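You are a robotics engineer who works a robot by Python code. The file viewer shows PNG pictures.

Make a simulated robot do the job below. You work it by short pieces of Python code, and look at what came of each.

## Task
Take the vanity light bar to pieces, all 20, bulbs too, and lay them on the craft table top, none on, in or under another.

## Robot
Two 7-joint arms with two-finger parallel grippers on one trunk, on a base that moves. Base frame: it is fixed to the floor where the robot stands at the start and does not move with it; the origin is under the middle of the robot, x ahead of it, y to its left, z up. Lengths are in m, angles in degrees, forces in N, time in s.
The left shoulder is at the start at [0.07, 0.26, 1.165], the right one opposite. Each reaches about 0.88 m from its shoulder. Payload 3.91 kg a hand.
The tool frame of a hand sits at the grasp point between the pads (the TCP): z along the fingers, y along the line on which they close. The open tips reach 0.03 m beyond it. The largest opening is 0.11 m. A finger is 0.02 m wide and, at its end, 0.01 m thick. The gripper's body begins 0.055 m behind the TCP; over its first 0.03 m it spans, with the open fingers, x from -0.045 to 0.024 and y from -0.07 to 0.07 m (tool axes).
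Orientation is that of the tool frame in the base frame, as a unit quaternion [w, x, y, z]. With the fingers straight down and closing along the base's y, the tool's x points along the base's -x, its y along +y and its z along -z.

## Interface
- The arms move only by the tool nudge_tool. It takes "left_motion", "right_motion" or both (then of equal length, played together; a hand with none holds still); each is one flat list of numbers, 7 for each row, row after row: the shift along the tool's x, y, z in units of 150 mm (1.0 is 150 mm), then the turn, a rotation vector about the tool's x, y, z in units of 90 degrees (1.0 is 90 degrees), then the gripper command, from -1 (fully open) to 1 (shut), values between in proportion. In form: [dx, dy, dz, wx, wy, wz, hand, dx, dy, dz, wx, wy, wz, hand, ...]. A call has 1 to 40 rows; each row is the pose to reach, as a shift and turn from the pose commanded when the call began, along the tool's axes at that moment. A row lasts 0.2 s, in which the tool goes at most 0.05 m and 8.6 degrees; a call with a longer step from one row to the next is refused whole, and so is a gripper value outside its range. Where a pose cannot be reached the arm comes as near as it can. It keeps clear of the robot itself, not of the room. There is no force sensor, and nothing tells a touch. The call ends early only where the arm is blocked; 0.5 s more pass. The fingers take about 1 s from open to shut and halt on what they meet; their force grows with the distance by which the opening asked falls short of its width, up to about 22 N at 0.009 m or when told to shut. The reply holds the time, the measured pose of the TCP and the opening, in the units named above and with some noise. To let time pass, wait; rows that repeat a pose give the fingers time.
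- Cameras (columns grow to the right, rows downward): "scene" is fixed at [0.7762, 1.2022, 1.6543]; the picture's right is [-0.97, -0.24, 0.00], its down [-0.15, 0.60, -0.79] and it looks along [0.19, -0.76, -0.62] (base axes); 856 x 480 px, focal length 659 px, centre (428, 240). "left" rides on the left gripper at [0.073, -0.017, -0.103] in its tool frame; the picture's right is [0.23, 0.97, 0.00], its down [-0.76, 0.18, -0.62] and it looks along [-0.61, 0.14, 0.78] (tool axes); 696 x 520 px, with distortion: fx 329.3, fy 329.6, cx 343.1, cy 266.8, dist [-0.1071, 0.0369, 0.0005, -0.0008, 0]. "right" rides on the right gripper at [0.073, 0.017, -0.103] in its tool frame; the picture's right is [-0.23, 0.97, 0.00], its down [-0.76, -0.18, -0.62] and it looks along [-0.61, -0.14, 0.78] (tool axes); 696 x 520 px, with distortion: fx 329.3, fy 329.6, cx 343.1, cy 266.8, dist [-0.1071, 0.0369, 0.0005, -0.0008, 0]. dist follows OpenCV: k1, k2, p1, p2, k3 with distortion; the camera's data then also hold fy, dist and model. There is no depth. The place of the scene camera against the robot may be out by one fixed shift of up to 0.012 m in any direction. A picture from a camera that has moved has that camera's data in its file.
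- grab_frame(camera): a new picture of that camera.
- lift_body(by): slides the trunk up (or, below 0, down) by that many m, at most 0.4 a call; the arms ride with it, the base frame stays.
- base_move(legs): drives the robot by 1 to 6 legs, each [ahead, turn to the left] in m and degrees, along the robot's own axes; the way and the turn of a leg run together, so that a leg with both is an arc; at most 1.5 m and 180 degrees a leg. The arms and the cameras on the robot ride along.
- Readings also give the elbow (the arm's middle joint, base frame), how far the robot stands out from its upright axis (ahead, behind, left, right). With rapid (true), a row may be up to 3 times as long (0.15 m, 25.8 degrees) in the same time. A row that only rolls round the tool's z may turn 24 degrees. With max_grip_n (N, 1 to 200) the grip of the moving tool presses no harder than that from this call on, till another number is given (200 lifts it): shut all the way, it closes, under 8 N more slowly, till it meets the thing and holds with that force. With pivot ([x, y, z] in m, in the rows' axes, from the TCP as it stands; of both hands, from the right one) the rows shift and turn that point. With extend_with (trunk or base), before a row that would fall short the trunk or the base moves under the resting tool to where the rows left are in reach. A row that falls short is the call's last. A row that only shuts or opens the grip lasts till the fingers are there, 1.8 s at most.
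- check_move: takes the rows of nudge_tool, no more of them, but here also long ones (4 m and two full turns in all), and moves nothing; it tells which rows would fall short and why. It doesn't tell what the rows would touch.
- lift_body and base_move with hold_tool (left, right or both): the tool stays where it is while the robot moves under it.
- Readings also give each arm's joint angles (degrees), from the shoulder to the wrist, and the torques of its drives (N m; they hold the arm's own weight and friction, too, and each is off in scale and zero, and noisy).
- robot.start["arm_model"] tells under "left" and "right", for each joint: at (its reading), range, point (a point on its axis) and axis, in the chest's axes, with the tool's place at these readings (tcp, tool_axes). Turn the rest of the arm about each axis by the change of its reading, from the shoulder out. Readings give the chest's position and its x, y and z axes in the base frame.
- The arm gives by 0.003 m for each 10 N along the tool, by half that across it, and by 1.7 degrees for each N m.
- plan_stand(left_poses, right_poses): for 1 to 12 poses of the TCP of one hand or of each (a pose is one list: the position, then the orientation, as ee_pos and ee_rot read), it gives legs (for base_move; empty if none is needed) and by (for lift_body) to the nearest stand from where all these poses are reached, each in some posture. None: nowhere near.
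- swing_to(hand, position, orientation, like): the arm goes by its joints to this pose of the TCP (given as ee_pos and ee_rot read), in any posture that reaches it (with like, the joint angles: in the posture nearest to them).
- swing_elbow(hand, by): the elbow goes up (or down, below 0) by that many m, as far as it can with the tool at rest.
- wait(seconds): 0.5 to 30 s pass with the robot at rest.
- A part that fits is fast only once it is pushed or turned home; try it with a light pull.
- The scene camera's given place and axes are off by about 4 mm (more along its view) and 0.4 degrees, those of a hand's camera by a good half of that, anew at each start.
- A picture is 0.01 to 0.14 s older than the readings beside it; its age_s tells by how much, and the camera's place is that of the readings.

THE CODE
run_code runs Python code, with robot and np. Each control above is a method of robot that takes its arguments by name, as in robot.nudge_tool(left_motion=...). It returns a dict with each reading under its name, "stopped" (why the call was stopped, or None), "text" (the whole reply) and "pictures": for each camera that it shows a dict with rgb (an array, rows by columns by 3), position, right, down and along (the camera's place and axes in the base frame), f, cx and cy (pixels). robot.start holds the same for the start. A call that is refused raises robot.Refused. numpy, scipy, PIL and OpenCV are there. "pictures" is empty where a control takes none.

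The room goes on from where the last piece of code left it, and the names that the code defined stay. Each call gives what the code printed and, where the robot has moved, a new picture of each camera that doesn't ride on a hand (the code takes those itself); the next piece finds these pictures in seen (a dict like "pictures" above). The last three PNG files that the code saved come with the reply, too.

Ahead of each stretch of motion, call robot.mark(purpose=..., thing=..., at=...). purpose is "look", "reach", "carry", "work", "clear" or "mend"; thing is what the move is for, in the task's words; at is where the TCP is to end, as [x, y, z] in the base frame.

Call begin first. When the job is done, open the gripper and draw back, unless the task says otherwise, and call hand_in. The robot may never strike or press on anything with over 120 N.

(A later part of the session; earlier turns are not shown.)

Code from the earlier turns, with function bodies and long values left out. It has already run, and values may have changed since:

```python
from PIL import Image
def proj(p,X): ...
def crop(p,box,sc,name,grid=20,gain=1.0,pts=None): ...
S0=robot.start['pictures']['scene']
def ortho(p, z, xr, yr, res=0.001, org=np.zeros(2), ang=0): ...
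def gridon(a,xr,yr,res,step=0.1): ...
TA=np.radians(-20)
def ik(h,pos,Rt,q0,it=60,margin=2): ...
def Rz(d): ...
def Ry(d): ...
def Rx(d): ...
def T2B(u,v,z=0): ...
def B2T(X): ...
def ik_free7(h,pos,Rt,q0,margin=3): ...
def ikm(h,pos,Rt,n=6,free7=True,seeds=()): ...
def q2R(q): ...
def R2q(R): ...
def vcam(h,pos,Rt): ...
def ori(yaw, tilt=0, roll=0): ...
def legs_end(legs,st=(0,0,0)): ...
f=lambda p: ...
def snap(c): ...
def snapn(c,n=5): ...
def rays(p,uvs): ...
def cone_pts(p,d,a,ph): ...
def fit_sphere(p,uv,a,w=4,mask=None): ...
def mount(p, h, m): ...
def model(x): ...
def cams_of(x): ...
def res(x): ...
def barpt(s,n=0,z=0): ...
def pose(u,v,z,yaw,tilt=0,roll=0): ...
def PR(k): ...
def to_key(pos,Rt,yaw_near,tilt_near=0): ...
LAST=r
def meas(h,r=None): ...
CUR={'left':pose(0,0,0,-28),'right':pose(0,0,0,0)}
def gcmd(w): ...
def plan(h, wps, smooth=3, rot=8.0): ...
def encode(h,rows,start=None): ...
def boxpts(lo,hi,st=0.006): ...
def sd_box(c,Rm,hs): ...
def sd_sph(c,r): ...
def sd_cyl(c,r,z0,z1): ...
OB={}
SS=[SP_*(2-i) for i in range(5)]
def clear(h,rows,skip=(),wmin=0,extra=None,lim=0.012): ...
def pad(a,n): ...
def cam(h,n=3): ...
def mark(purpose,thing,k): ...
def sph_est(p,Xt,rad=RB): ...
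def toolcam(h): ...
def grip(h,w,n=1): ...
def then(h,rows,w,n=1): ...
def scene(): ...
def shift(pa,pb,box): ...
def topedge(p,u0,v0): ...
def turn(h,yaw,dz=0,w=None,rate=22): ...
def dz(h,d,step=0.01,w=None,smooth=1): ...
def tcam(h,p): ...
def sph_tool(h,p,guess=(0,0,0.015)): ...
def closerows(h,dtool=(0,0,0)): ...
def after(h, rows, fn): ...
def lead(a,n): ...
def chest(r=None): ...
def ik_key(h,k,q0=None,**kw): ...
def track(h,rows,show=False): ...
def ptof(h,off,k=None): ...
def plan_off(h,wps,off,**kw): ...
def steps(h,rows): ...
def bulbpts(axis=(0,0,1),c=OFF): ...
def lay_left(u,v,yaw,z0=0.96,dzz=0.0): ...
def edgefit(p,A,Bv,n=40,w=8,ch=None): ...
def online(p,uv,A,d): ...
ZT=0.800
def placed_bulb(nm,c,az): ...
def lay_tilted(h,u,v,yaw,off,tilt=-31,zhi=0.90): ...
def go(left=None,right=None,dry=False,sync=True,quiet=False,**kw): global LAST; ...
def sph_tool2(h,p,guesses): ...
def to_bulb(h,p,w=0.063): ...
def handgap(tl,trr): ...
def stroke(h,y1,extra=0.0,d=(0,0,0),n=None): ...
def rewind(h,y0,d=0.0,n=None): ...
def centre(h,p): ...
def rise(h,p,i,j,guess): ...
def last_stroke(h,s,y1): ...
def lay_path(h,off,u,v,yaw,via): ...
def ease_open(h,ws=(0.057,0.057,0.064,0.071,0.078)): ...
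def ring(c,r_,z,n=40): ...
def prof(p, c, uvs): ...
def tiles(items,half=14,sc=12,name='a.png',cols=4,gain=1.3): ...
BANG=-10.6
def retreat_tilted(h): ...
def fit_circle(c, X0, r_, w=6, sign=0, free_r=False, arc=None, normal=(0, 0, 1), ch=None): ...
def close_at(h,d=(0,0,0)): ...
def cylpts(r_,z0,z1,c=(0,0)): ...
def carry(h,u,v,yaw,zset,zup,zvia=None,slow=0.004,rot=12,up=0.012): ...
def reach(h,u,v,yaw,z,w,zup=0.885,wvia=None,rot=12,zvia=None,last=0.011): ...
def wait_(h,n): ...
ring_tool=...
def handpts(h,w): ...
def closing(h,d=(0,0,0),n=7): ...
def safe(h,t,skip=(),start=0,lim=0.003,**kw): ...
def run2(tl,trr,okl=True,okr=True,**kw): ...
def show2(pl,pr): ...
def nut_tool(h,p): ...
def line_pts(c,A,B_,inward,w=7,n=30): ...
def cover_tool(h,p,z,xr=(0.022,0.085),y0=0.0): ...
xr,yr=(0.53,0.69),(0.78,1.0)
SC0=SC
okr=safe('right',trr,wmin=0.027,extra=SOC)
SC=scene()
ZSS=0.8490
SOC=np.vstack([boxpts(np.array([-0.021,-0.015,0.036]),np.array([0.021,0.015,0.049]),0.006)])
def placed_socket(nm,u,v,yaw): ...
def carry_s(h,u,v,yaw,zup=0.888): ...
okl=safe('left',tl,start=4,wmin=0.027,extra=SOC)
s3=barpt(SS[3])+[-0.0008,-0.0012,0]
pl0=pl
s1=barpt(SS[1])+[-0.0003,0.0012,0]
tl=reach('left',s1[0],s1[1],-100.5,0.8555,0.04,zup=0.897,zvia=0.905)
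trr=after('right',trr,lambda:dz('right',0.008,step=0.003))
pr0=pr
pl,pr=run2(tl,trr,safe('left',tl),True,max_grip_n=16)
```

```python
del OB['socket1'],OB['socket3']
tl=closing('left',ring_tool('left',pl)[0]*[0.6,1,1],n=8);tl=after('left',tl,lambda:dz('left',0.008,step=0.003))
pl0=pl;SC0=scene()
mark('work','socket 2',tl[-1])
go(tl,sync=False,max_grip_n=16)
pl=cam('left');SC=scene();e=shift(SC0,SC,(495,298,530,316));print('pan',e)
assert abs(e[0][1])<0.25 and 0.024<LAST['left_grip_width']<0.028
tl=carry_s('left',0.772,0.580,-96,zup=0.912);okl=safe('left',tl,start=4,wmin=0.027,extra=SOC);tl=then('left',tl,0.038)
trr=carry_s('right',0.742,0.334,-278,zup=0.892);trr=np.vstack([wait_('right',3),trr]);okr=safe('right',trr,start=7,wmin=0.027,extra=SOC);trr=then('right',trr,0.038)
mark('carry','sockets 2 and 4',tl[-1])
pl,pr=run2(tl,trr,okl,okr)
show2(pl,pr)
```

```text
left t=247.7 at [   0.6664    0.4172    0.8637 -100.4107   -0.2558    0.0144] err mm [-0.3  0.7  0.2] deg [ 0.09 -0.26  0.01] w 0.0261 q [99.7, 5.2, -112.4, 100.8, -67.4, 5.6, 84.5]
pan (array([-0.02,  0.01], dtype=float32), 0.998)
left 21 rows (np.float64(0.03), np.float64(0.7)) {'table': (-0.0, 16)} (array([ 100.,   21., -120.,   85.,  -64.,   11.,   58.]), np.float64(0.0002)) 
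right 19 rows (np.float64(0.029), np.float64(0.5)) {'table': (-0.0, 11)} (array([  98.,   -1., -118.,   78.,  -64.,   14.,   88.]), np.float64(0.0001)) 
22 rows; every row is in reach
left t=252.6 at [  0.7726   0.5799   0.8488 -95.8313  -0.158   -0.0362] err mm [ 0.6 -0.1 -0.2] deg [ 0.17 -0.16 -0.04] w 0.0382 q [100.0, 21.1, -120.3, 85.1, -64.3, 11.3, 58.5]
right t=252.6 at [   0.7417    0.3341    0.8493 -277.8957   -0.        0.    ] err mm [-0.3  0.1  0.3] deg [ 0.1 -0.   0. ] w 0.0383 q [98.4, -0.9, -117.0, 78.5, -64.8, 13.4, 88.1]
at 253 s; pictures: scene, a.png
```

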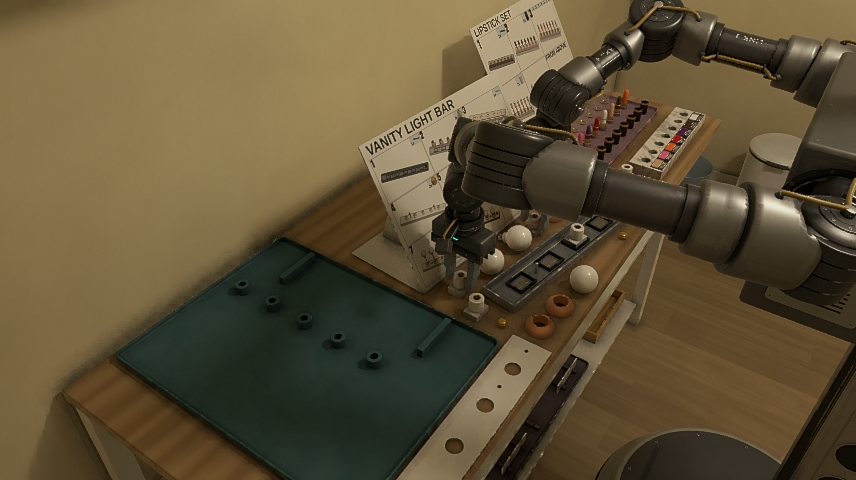

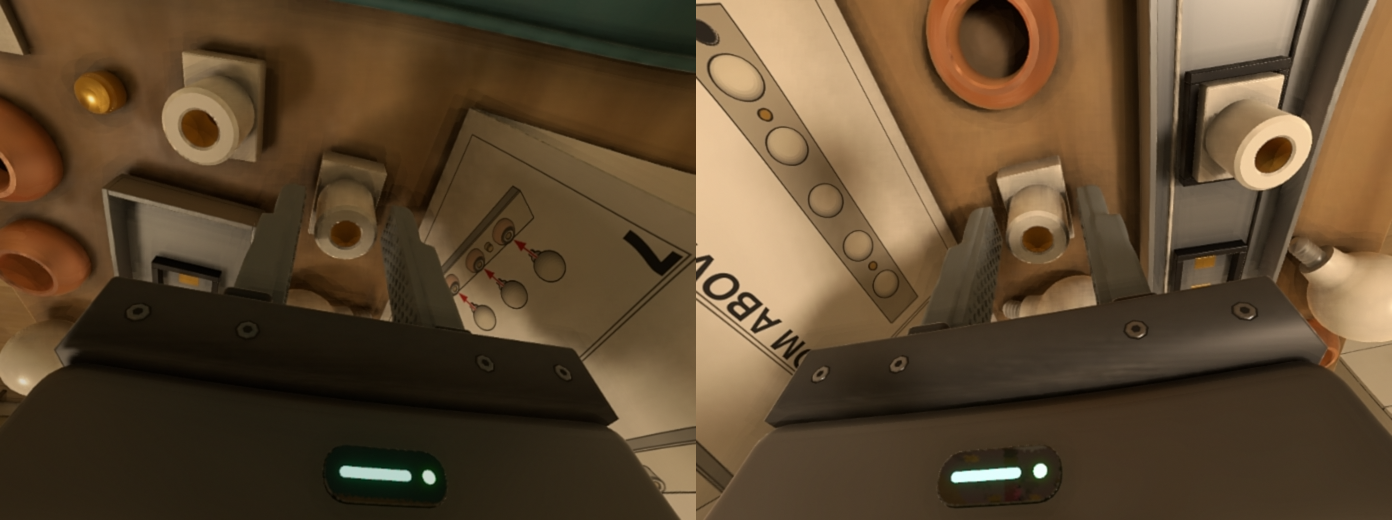

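```python
placed_socket('P_s1',0.772,0.580,-96);placed_socket('P_s3',0.742,0.334,-278)
for kk in (pose(0.60,0.85,1.02,-150),pose(0.58,0.85,1.02,-100),pose(0.58,0.88,1.02,-60),pose(0.56,0.88,1.02,-30)):
    p_,R_=PR(kk);print(kk,proj(vcam('left',p_,R_),[T2B(0.565,1.128,0.8),T2B(0.64,1.128,0.8),T2B(0.6,1.16,0.8),T2B(0.6,0.63,0.8)]).round().tolist())
```

```text
[   0.6     0.85    1.02 -150.      0.      0.  ] [[-52.0, -206.0], [-140.0, -599.0], [-304.0, -616.0], [475.0, 246.0]]
[   0.58    0.85    1.02 -100.      0.      0.  ] [[346.0, -2186.0], [833.0, -2058.0], [1007.0, -6582.0], [349.0, 289.0]]
[  0.58   0.88   1.02 -60.     0.     0.  ] [[650.0, -299.0], [659.0, -106.0], [772.0, -340.0], [222.0, 275.0]]
[  0.56   0.88   1.02 -30.     0.     0.  ] [[624.0, 38.0], [607.0, 126.0], [654.0, 71.0], [147.0, 218.0]]
at 253 s; pictures: none, as the robot has not moved
```

```python
k=CUR['left']
tl=plan('left',[(pose(k[0],k[1],0.895,k[3]),None,0.016),(pose(0.70,0.65,0.96,-75),0.08,0.035,10),(pose(0.56,0.86,1.03,-25),0.11,0.04,10)],smooth=2)
s2=barpt(0)+[0.0003,-0.0003,0]
trr=reach('right',s2[0],s2[1],-280.6,0.8555,0.04,zup=0.895)
mark('reach','socket 3',trr[-1])
pl,pr=run2(tl,trr,safe('left',tl),safe('right',trr))
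print(ring_tool('right',pr));show2(pl,pr)
xr,yr=(0.52,0.72),(0.55,1.2)
Image.fromarray(np.clip(gridon(ortho(pl,ZT+0.002,xr,yr,0.00045,ang=TA),xr,yr,0.00045,0.05)*1.4,0,255).astype(np.uint8)).save('b.png')
```

```text
left 15 rows (np.float64(0.04), np.float64(7.5)) {'P_s1': (0.0056, 0)} (array([ 152.,   66., -145.,  122.,  -82.,   20.,  112.]), np.float64(0.0243)) 
right 11 rows (np.float64(0.027), np.float64(0.7)) {'bar': (0.0055, 10), 'socket2': (0.0062, 8), 'P_s3': (0.0052, 1)} (array([  99.,    4., -112.,  103.,  -68.,    4.,  108.]), np.float64(0.0001)) 
Traceback (most recent call last):
  File "code98", line 7, in <module>
    pl,pr=run2(tl,trr,safe('left',tl),safe('right',trr))
          ~~~~^^^^^^^^^^^^^^^^^^^^^^^^^^^^^^^^^^^^^^^^^^
  File "code74", line 19, in run2
    assert okl and okr and g>0.015,(okl,okr,g)
           ^^^^^^^^^^^^^^^^^^^^^^^
AssertionError: (np.False_, np.True_, np.float64(0.155))
at 253 s; pictures: none, as the robot has not moved
```

```python
for kk in (pose(0.60,0.86,0.98,-20,10),pose(0.60,0.88,0.97,-15,12),pose(0.62,0.88,0.98,-15,5)):
    tl=plan('left',[(pose(k[0],k[1],0.895,k[3]),None,0.016),(pose(0.71,0.66,0.945,-75),0.08,0.035,10),(kk,0.11,0.04,10)],smooth=2)
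    p_,R_=PR(kk);print(kk,proj(vcam('left',p_,R_),[T2B(0.565,1.128,0.8),T2B(0.64,1.128,0.8),T2B(0.6,1.16,0.8),T2B(0.6,0.63,0.8)]).round().tolist(),track('left',tl))
```

```text
[  0.6    0.86   0.98 -20.    10.     0.  ] [[806.0, -38.0], [686.0, 110.0], [802.0, 33.0], [94.0, 123.0]] (array([ 138.,   77., -130.,  120.,  -82.,    8.,  111.]), np.float64(0.0001))
[  0.6    0.88   0.97 -15.    12.     0.  ] [[751.0, 18.0], [653.0, 138.0], [746.0, 82.0], [49.0, 97.0]] (array([ 139.,   81., -131.,  118.,  -82.,    5.,  111.]), np.float64(0.0001))
[  0.62   0.88   0.98 -15.     5.     0.  ] [[706.0, 17.0], [635.0, 131.0], [711.0, 76.0], [46.0, 97.0]] (array([ 136.,   71., -133.,  111.,  -82.,   11.,  111.]), np.float64(0.0001))
at 253 s; pictures: none, as the robot has not moved
```

```python
kk=pose(0.61,0.90,0.98,-5,5)
tl=plan('left',[(pose(k[0],k[1],0.895,k[3]),None,0.016),(pose(0.71,0.66,0.945,-72),0.08,0.035,10),(kk,0.11,0.04,10)],smooth=2)
p_,R_=PR(kk);print(proj(vcam('left',p_,R_),[T2B(0.565,1.128,0.8),T2B(0.64,1.128,0.8),T2B(0.6,1.16,0.8),T2B(0.6,0.63,0.8)]).round().tolist())
pl,pr=run2(tl,trr,safe('left',tl),safe('right',trr))
print(ring_tool('right',pr));show2(pl,pr)
xr,yr=(0.52,0.72),(0.55,1.2)
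Image.fromarray(np.clip(gridon(ortho(pl,ZT+0.002,xr,yr,0.00045,ang=TA),xr,yr,0.00045,0.05)*1.4,0,255).astype(np.uint8)).save('b.png')
```

```text
[[634.0, 101.0], [578.0, 182.0], [636.0, 148.0], [-8.0, 42.0]]
left 15 rows (np.float64(0.039), np.float64(9.9)) {'P_s1': (0.0056, 0)} (array([ 142.,   73., -139.,  110.,  -82.,   11.,  118.]), np.float64(0.0002)) 
right 11 rows (np.float64(0.027), np.float64(0.7)) {'bar': (0.0055, 10), 'socket2': (0.0062, 8), 'P_s3': (0.0052, 1)} (array([  99.,    4., -112.,  103.,  -68.,    4.,  108.]), np.float64(0.0001)) 
15 rows; every row is in reach
left t=256.1 at [ 0.6096  0.9004  0.9791 -4.9766  5.1988 -0.1406] err mm [-0.4  0.4 -0.9] deg [ 0.02  0.2  -0.14] w 0.109 q [138.9, 73.8, -134.9, 109.8, -83.7, 10.1, 117.4]
right t=256.1 at [   0.65      0.3278    0.8549 -280.411    -0.0714   -0.3552] err mm [-0.4  0.9 -0.6] deg [ 0.19 -0.07 -0.36] w 0.0393 q [99.3, 3.6, -112.6, 102.8, -66.7, 4.2, 108.3]
(array([-0.0004,  0.0003,  0.    ]), (0.13, 59))
at 256 s; pictures: scene, a.png, b.png
```

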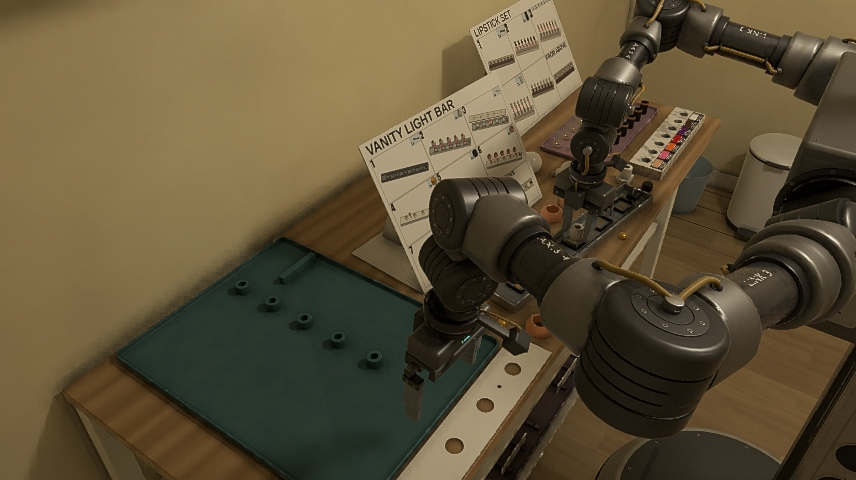

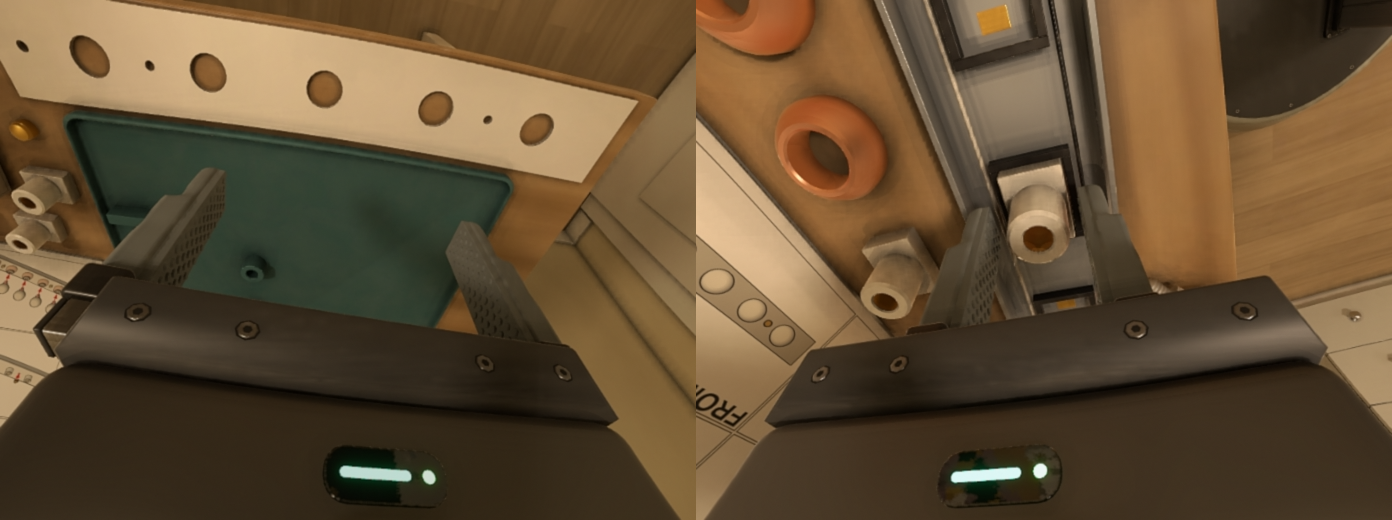

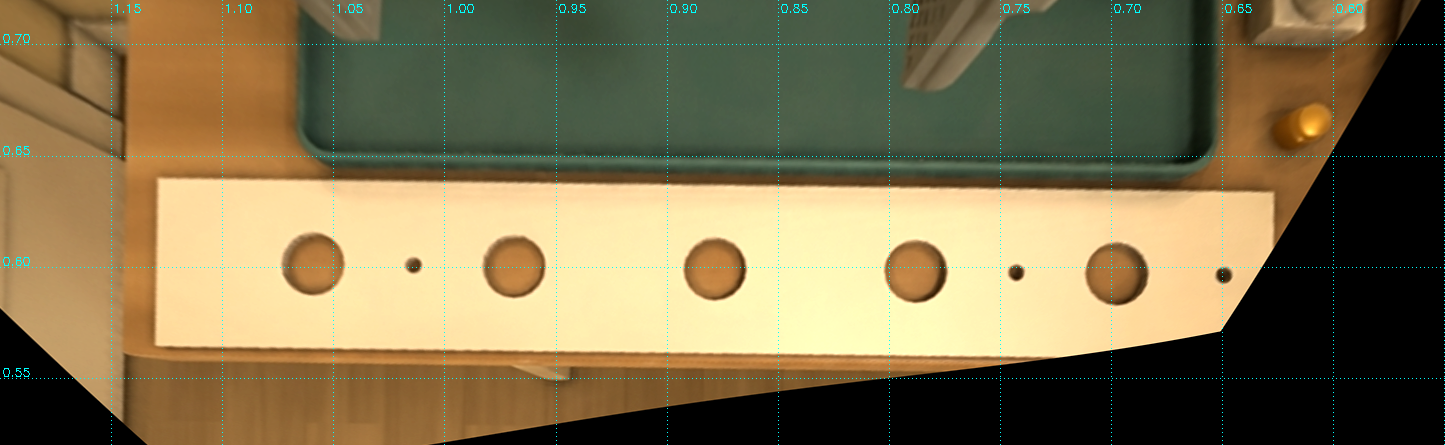

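```python
del OB['socket2']
trr=closing('right',ring_tool('right',pr)[0]*[0.6,1,1],n=8);trr=after('right',trr,lambda:dz('right',0.008,step=0.003))
mark('work','socket 3',trr[-1]);pr0=pr
go(None,trr,sync=False,max_grip_n=16)
pr=cam('right')
z0=cover_tool('right',pr0,0.0355,xr=(0.03,0.07));z1=cover_tool('right',pr,0.0355,xr=(0.03,0.07));print(z0,z1)
Image.fromarray(np.hstack([crop(p,(160,0,480,320),2.2,'a2.jpg',gain=1.3) for p in (pr0,pr)])).save('a.png')
```

```text
right t=259.3 at [   0.6499    0.3282    0.8622 -280.411    -0.1139   -0.1988] err mm [-0.1  1.  -1.3] deg [ 0.19 -0.11 -0.2 ] w 0.026 q [100.1, 3.7, -111.9, 103.1, -67.2, 5.0, 108.5]
{'y': np.float64(0.00042), 'ang': np.float64(0.08), 'W': np.float64(0.07351), 'res': 0.035, 'n': (30, 30)} {'y': np.float64(-0.00185), 'ang': np.float64(-0.04), 'W': np.float64(0.07637), 'res': 0.034, 'n': (30, 6)}
at 259 s; pictures: scene, a.png
```

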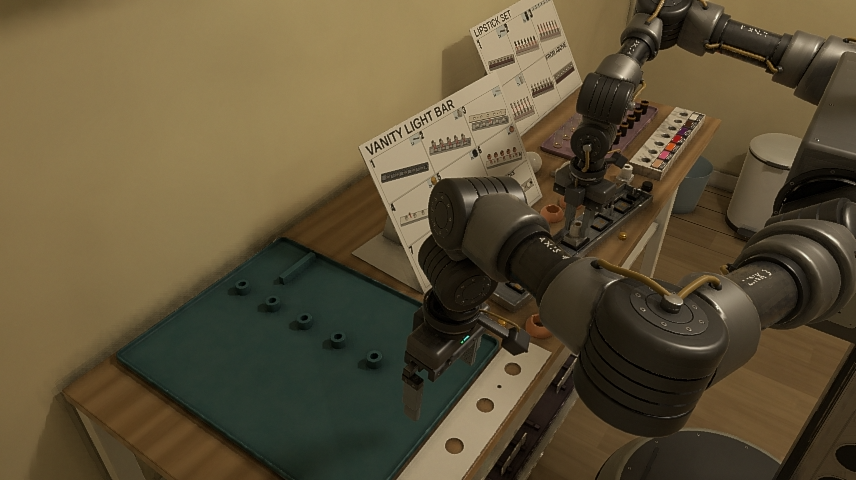

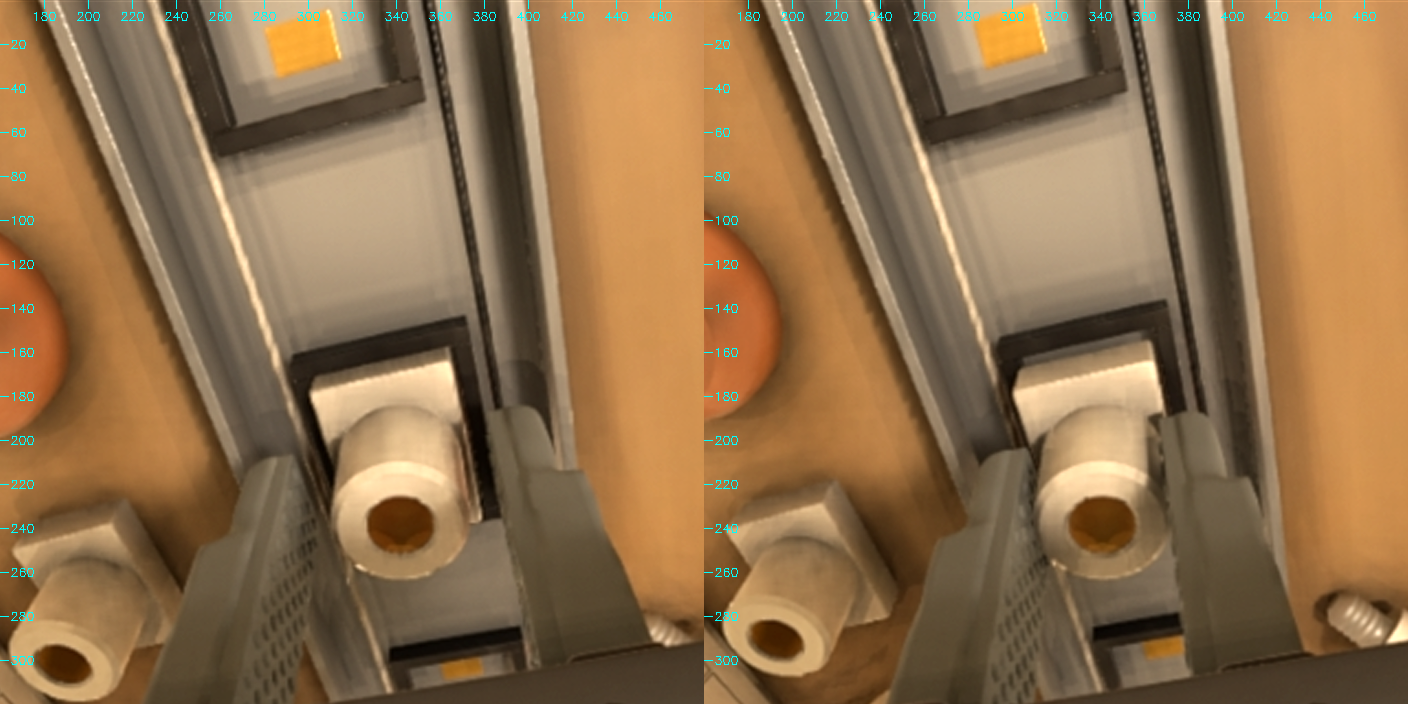

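```python
trr=carry_s('right',0.581,0.356,-277,zup=0.886);okr=safe('right',trr,start=3,wmin=0.036,extra=SOC);trr=then('right',trr,0.035)
mark('carry','socket 3',trr[-1]);pr0=pr
pl,pr=run2(None,trr,True,okr)
print(fit_circle(tcam('right',pr0),(0.001,0,0.012),0.0066,sign=1,ch=(0,0,1)),fit_circle(tcam('right',pr),(0.001,0,0.012),0.0066,sign=1,ch=(0,0,1)))
Image.fromarray(pr['rgb']).save('a.png')
```

```text
right 13 rows (np.float64(0.026), np.float64(1.2)) {'table': (-0.0, 9), 'bar': (0.0061, 7)} (array([  98.,   -2., -111.,  113.,  -68.,   -0.,  119.]), np.float64(0.0002)) 
14 rows; every row is in reach
right t=262.4 at [   0.5807    0.3578    0.8484 -277.168    -0.0978    0.0598] err mm [-0.3  1.8 -0.6] deg [-0.17 -0.1   0.06] w 0.0351 q [98.0, -1.8, -110.4, 112.3, -68.0, -0.2, 119.4]
(array([-0.0003, -0.0006,  0.012 ]), 0.0066, 0.1, 69) (array([-0.0002, -0.0006,  0.012 ]), 0.0066, 0.06, 67)
at 262 s; pictures: scene, a.png
```

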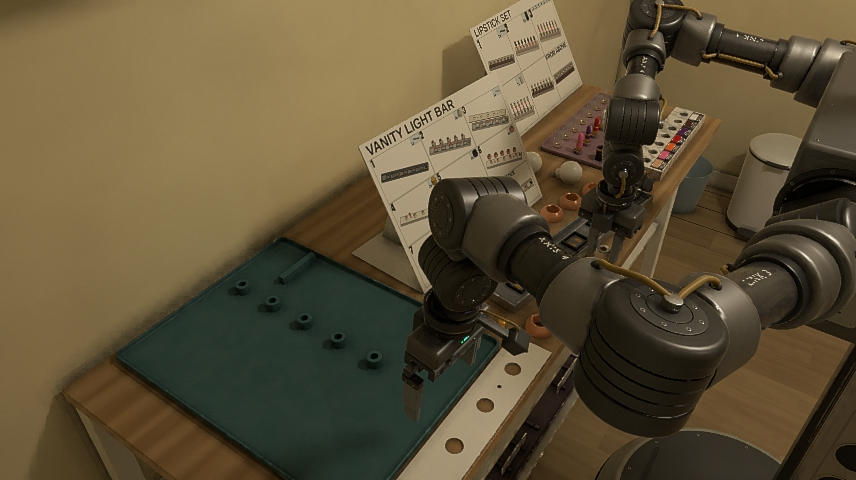

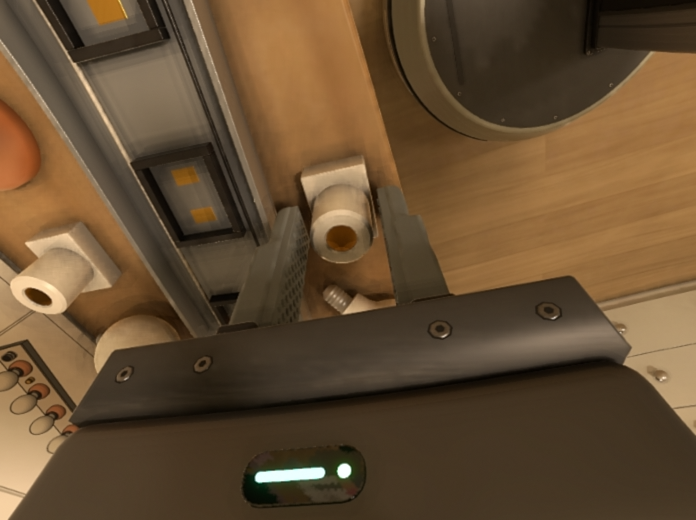

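```python
placed_socket('P_s2',0.581,0.357,-277)
k=CUR['right']
for kk in (pose(0.63,0.30,1.05,-325,12),pose(0.64,0.28,1.04,-330,12),pose(0.64,0.26,1.03,-330,12)):
    trr=plan('right',[(pose(k[0],k[1],0.895,k[3]),None,0.014),(pose(0.60,0.33,0.96,-295),0.08,0.03,10),(kk,0.11,0.03,10)],smooth=2)
    if track('right',trr)[1]<0.002: break
print(kk)
mark('clear','socket 3',trr[-1])
pl,pr=run2(None,trr,True,safe('right',trr))
SC=scene()
Image.fromarray(pr['rgb']).resize((1392,1040),Image.LANCZOS).save('a.png')
xr,yr=(0.52,0.98),(-0.08,0.72)
Image.fromarray(np.clip(ortho(pr,ZT+0.01,xr,yr,0.00055,ang=TA)*1.3,0,255).astype(np.uint8)).save('b.png')
print('sheet',shift(S0,SC,(362,110,440,180)),'lip sheet',shift(S0,SC,(473,10,530,70)),'lip tray',shift(S0,SC,(540,125,580,165)),'lip stand',shift(S0,SC,(670,108,706,140)),'tray',shift(S0,SC,(228,278,320,335)))
```

```text
[   0.63    0.3     1.05 -325.     12.      0.  ]
right 12 rows (np.float64(0.027), np.float64(8.8)) {'bar': (0.0067, 0), 'P_s2': (0.0039, 0)} (array([118.,  16., -94., 122., -74.,  13., 163.]), np.float64(0.0001)) 
12 rows; every row is in reach
right t=265.3 at [   0.6298    0.2995    1.0507 -325.0729   12.0184   -0.1856] err mm [-0.2 -0.5  0.7] deg [-0.07  0.02 -0.19] w 0.1078 q [121.2, 15.8, -98.1, 121.9, -70.4, 14.2, 163.7]
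sheet (array([ 0.01, -0.01], dtype=float32), 0.997) lip sheet (array([ 0., -0.], dtype=float32), 1.0) lip tray (array([ 0.17, -0.2 ], dtype=float32), 0.81) lip stand (array([0.02, 0.09], dtype=float32), 0.98) tray (array([-1.12, -0.75], dtype=float32), 0.975)
at 265 s; pictures: scene, a.png, b.png
```

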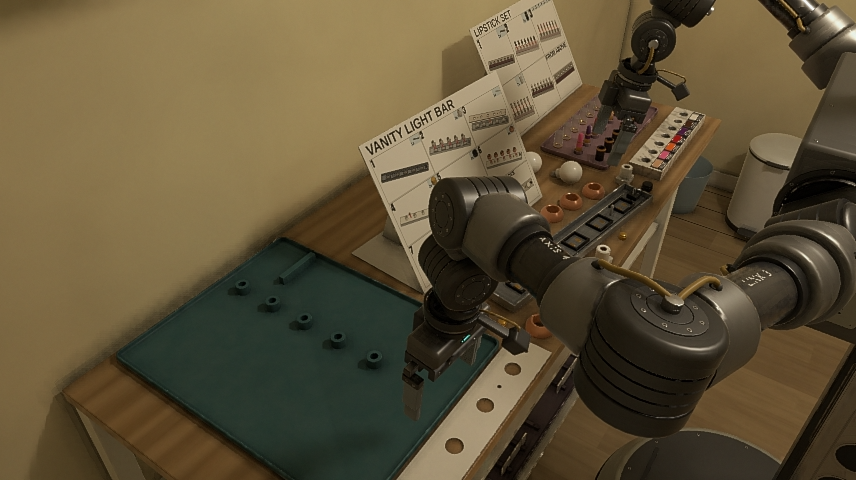

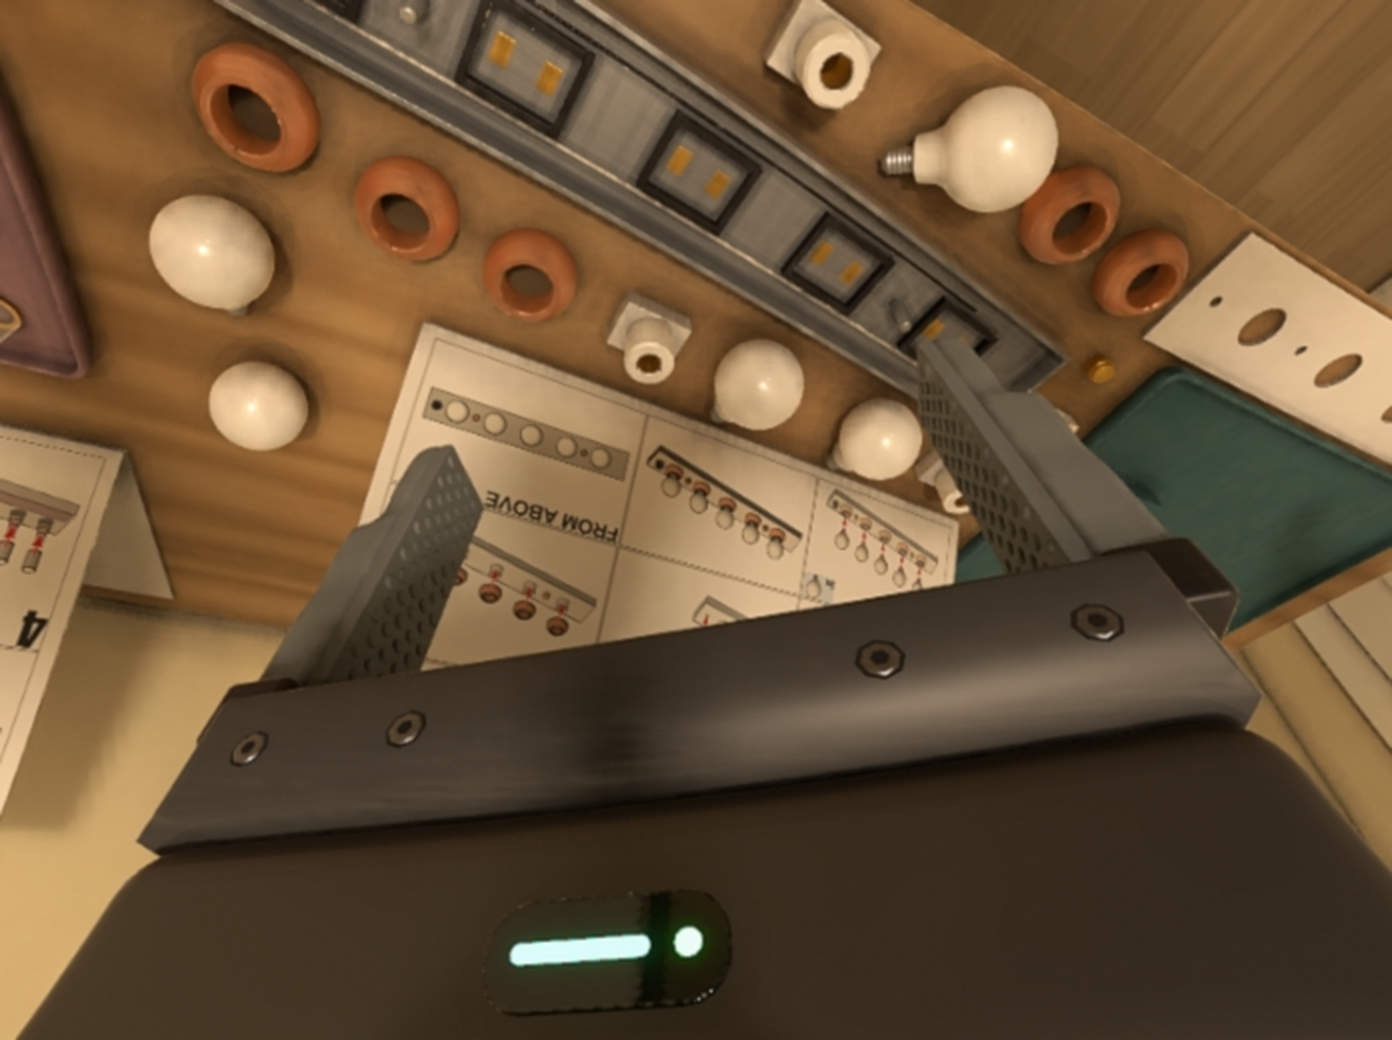

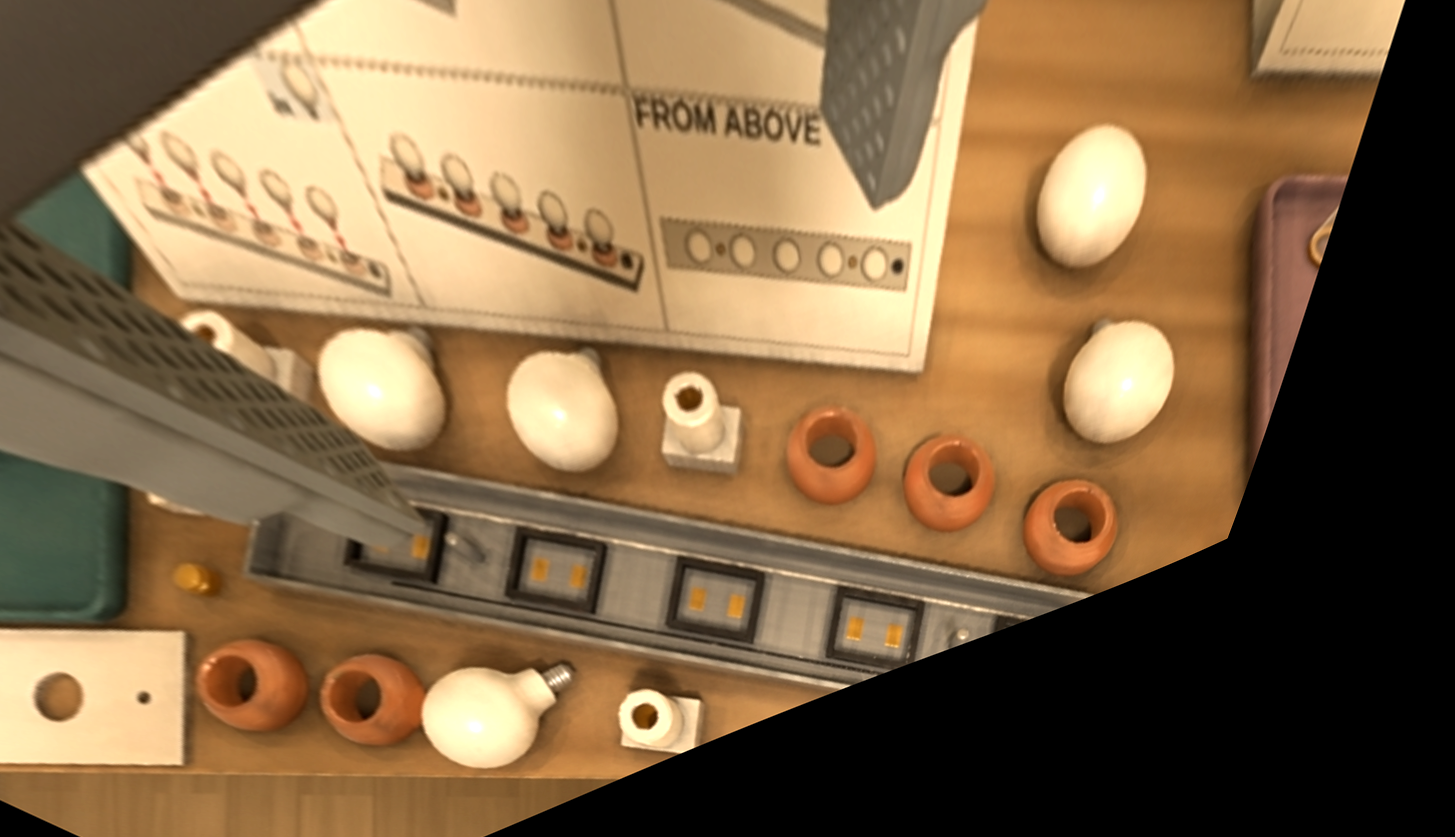

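Request:
hand_in()

```text
Handed in.
```

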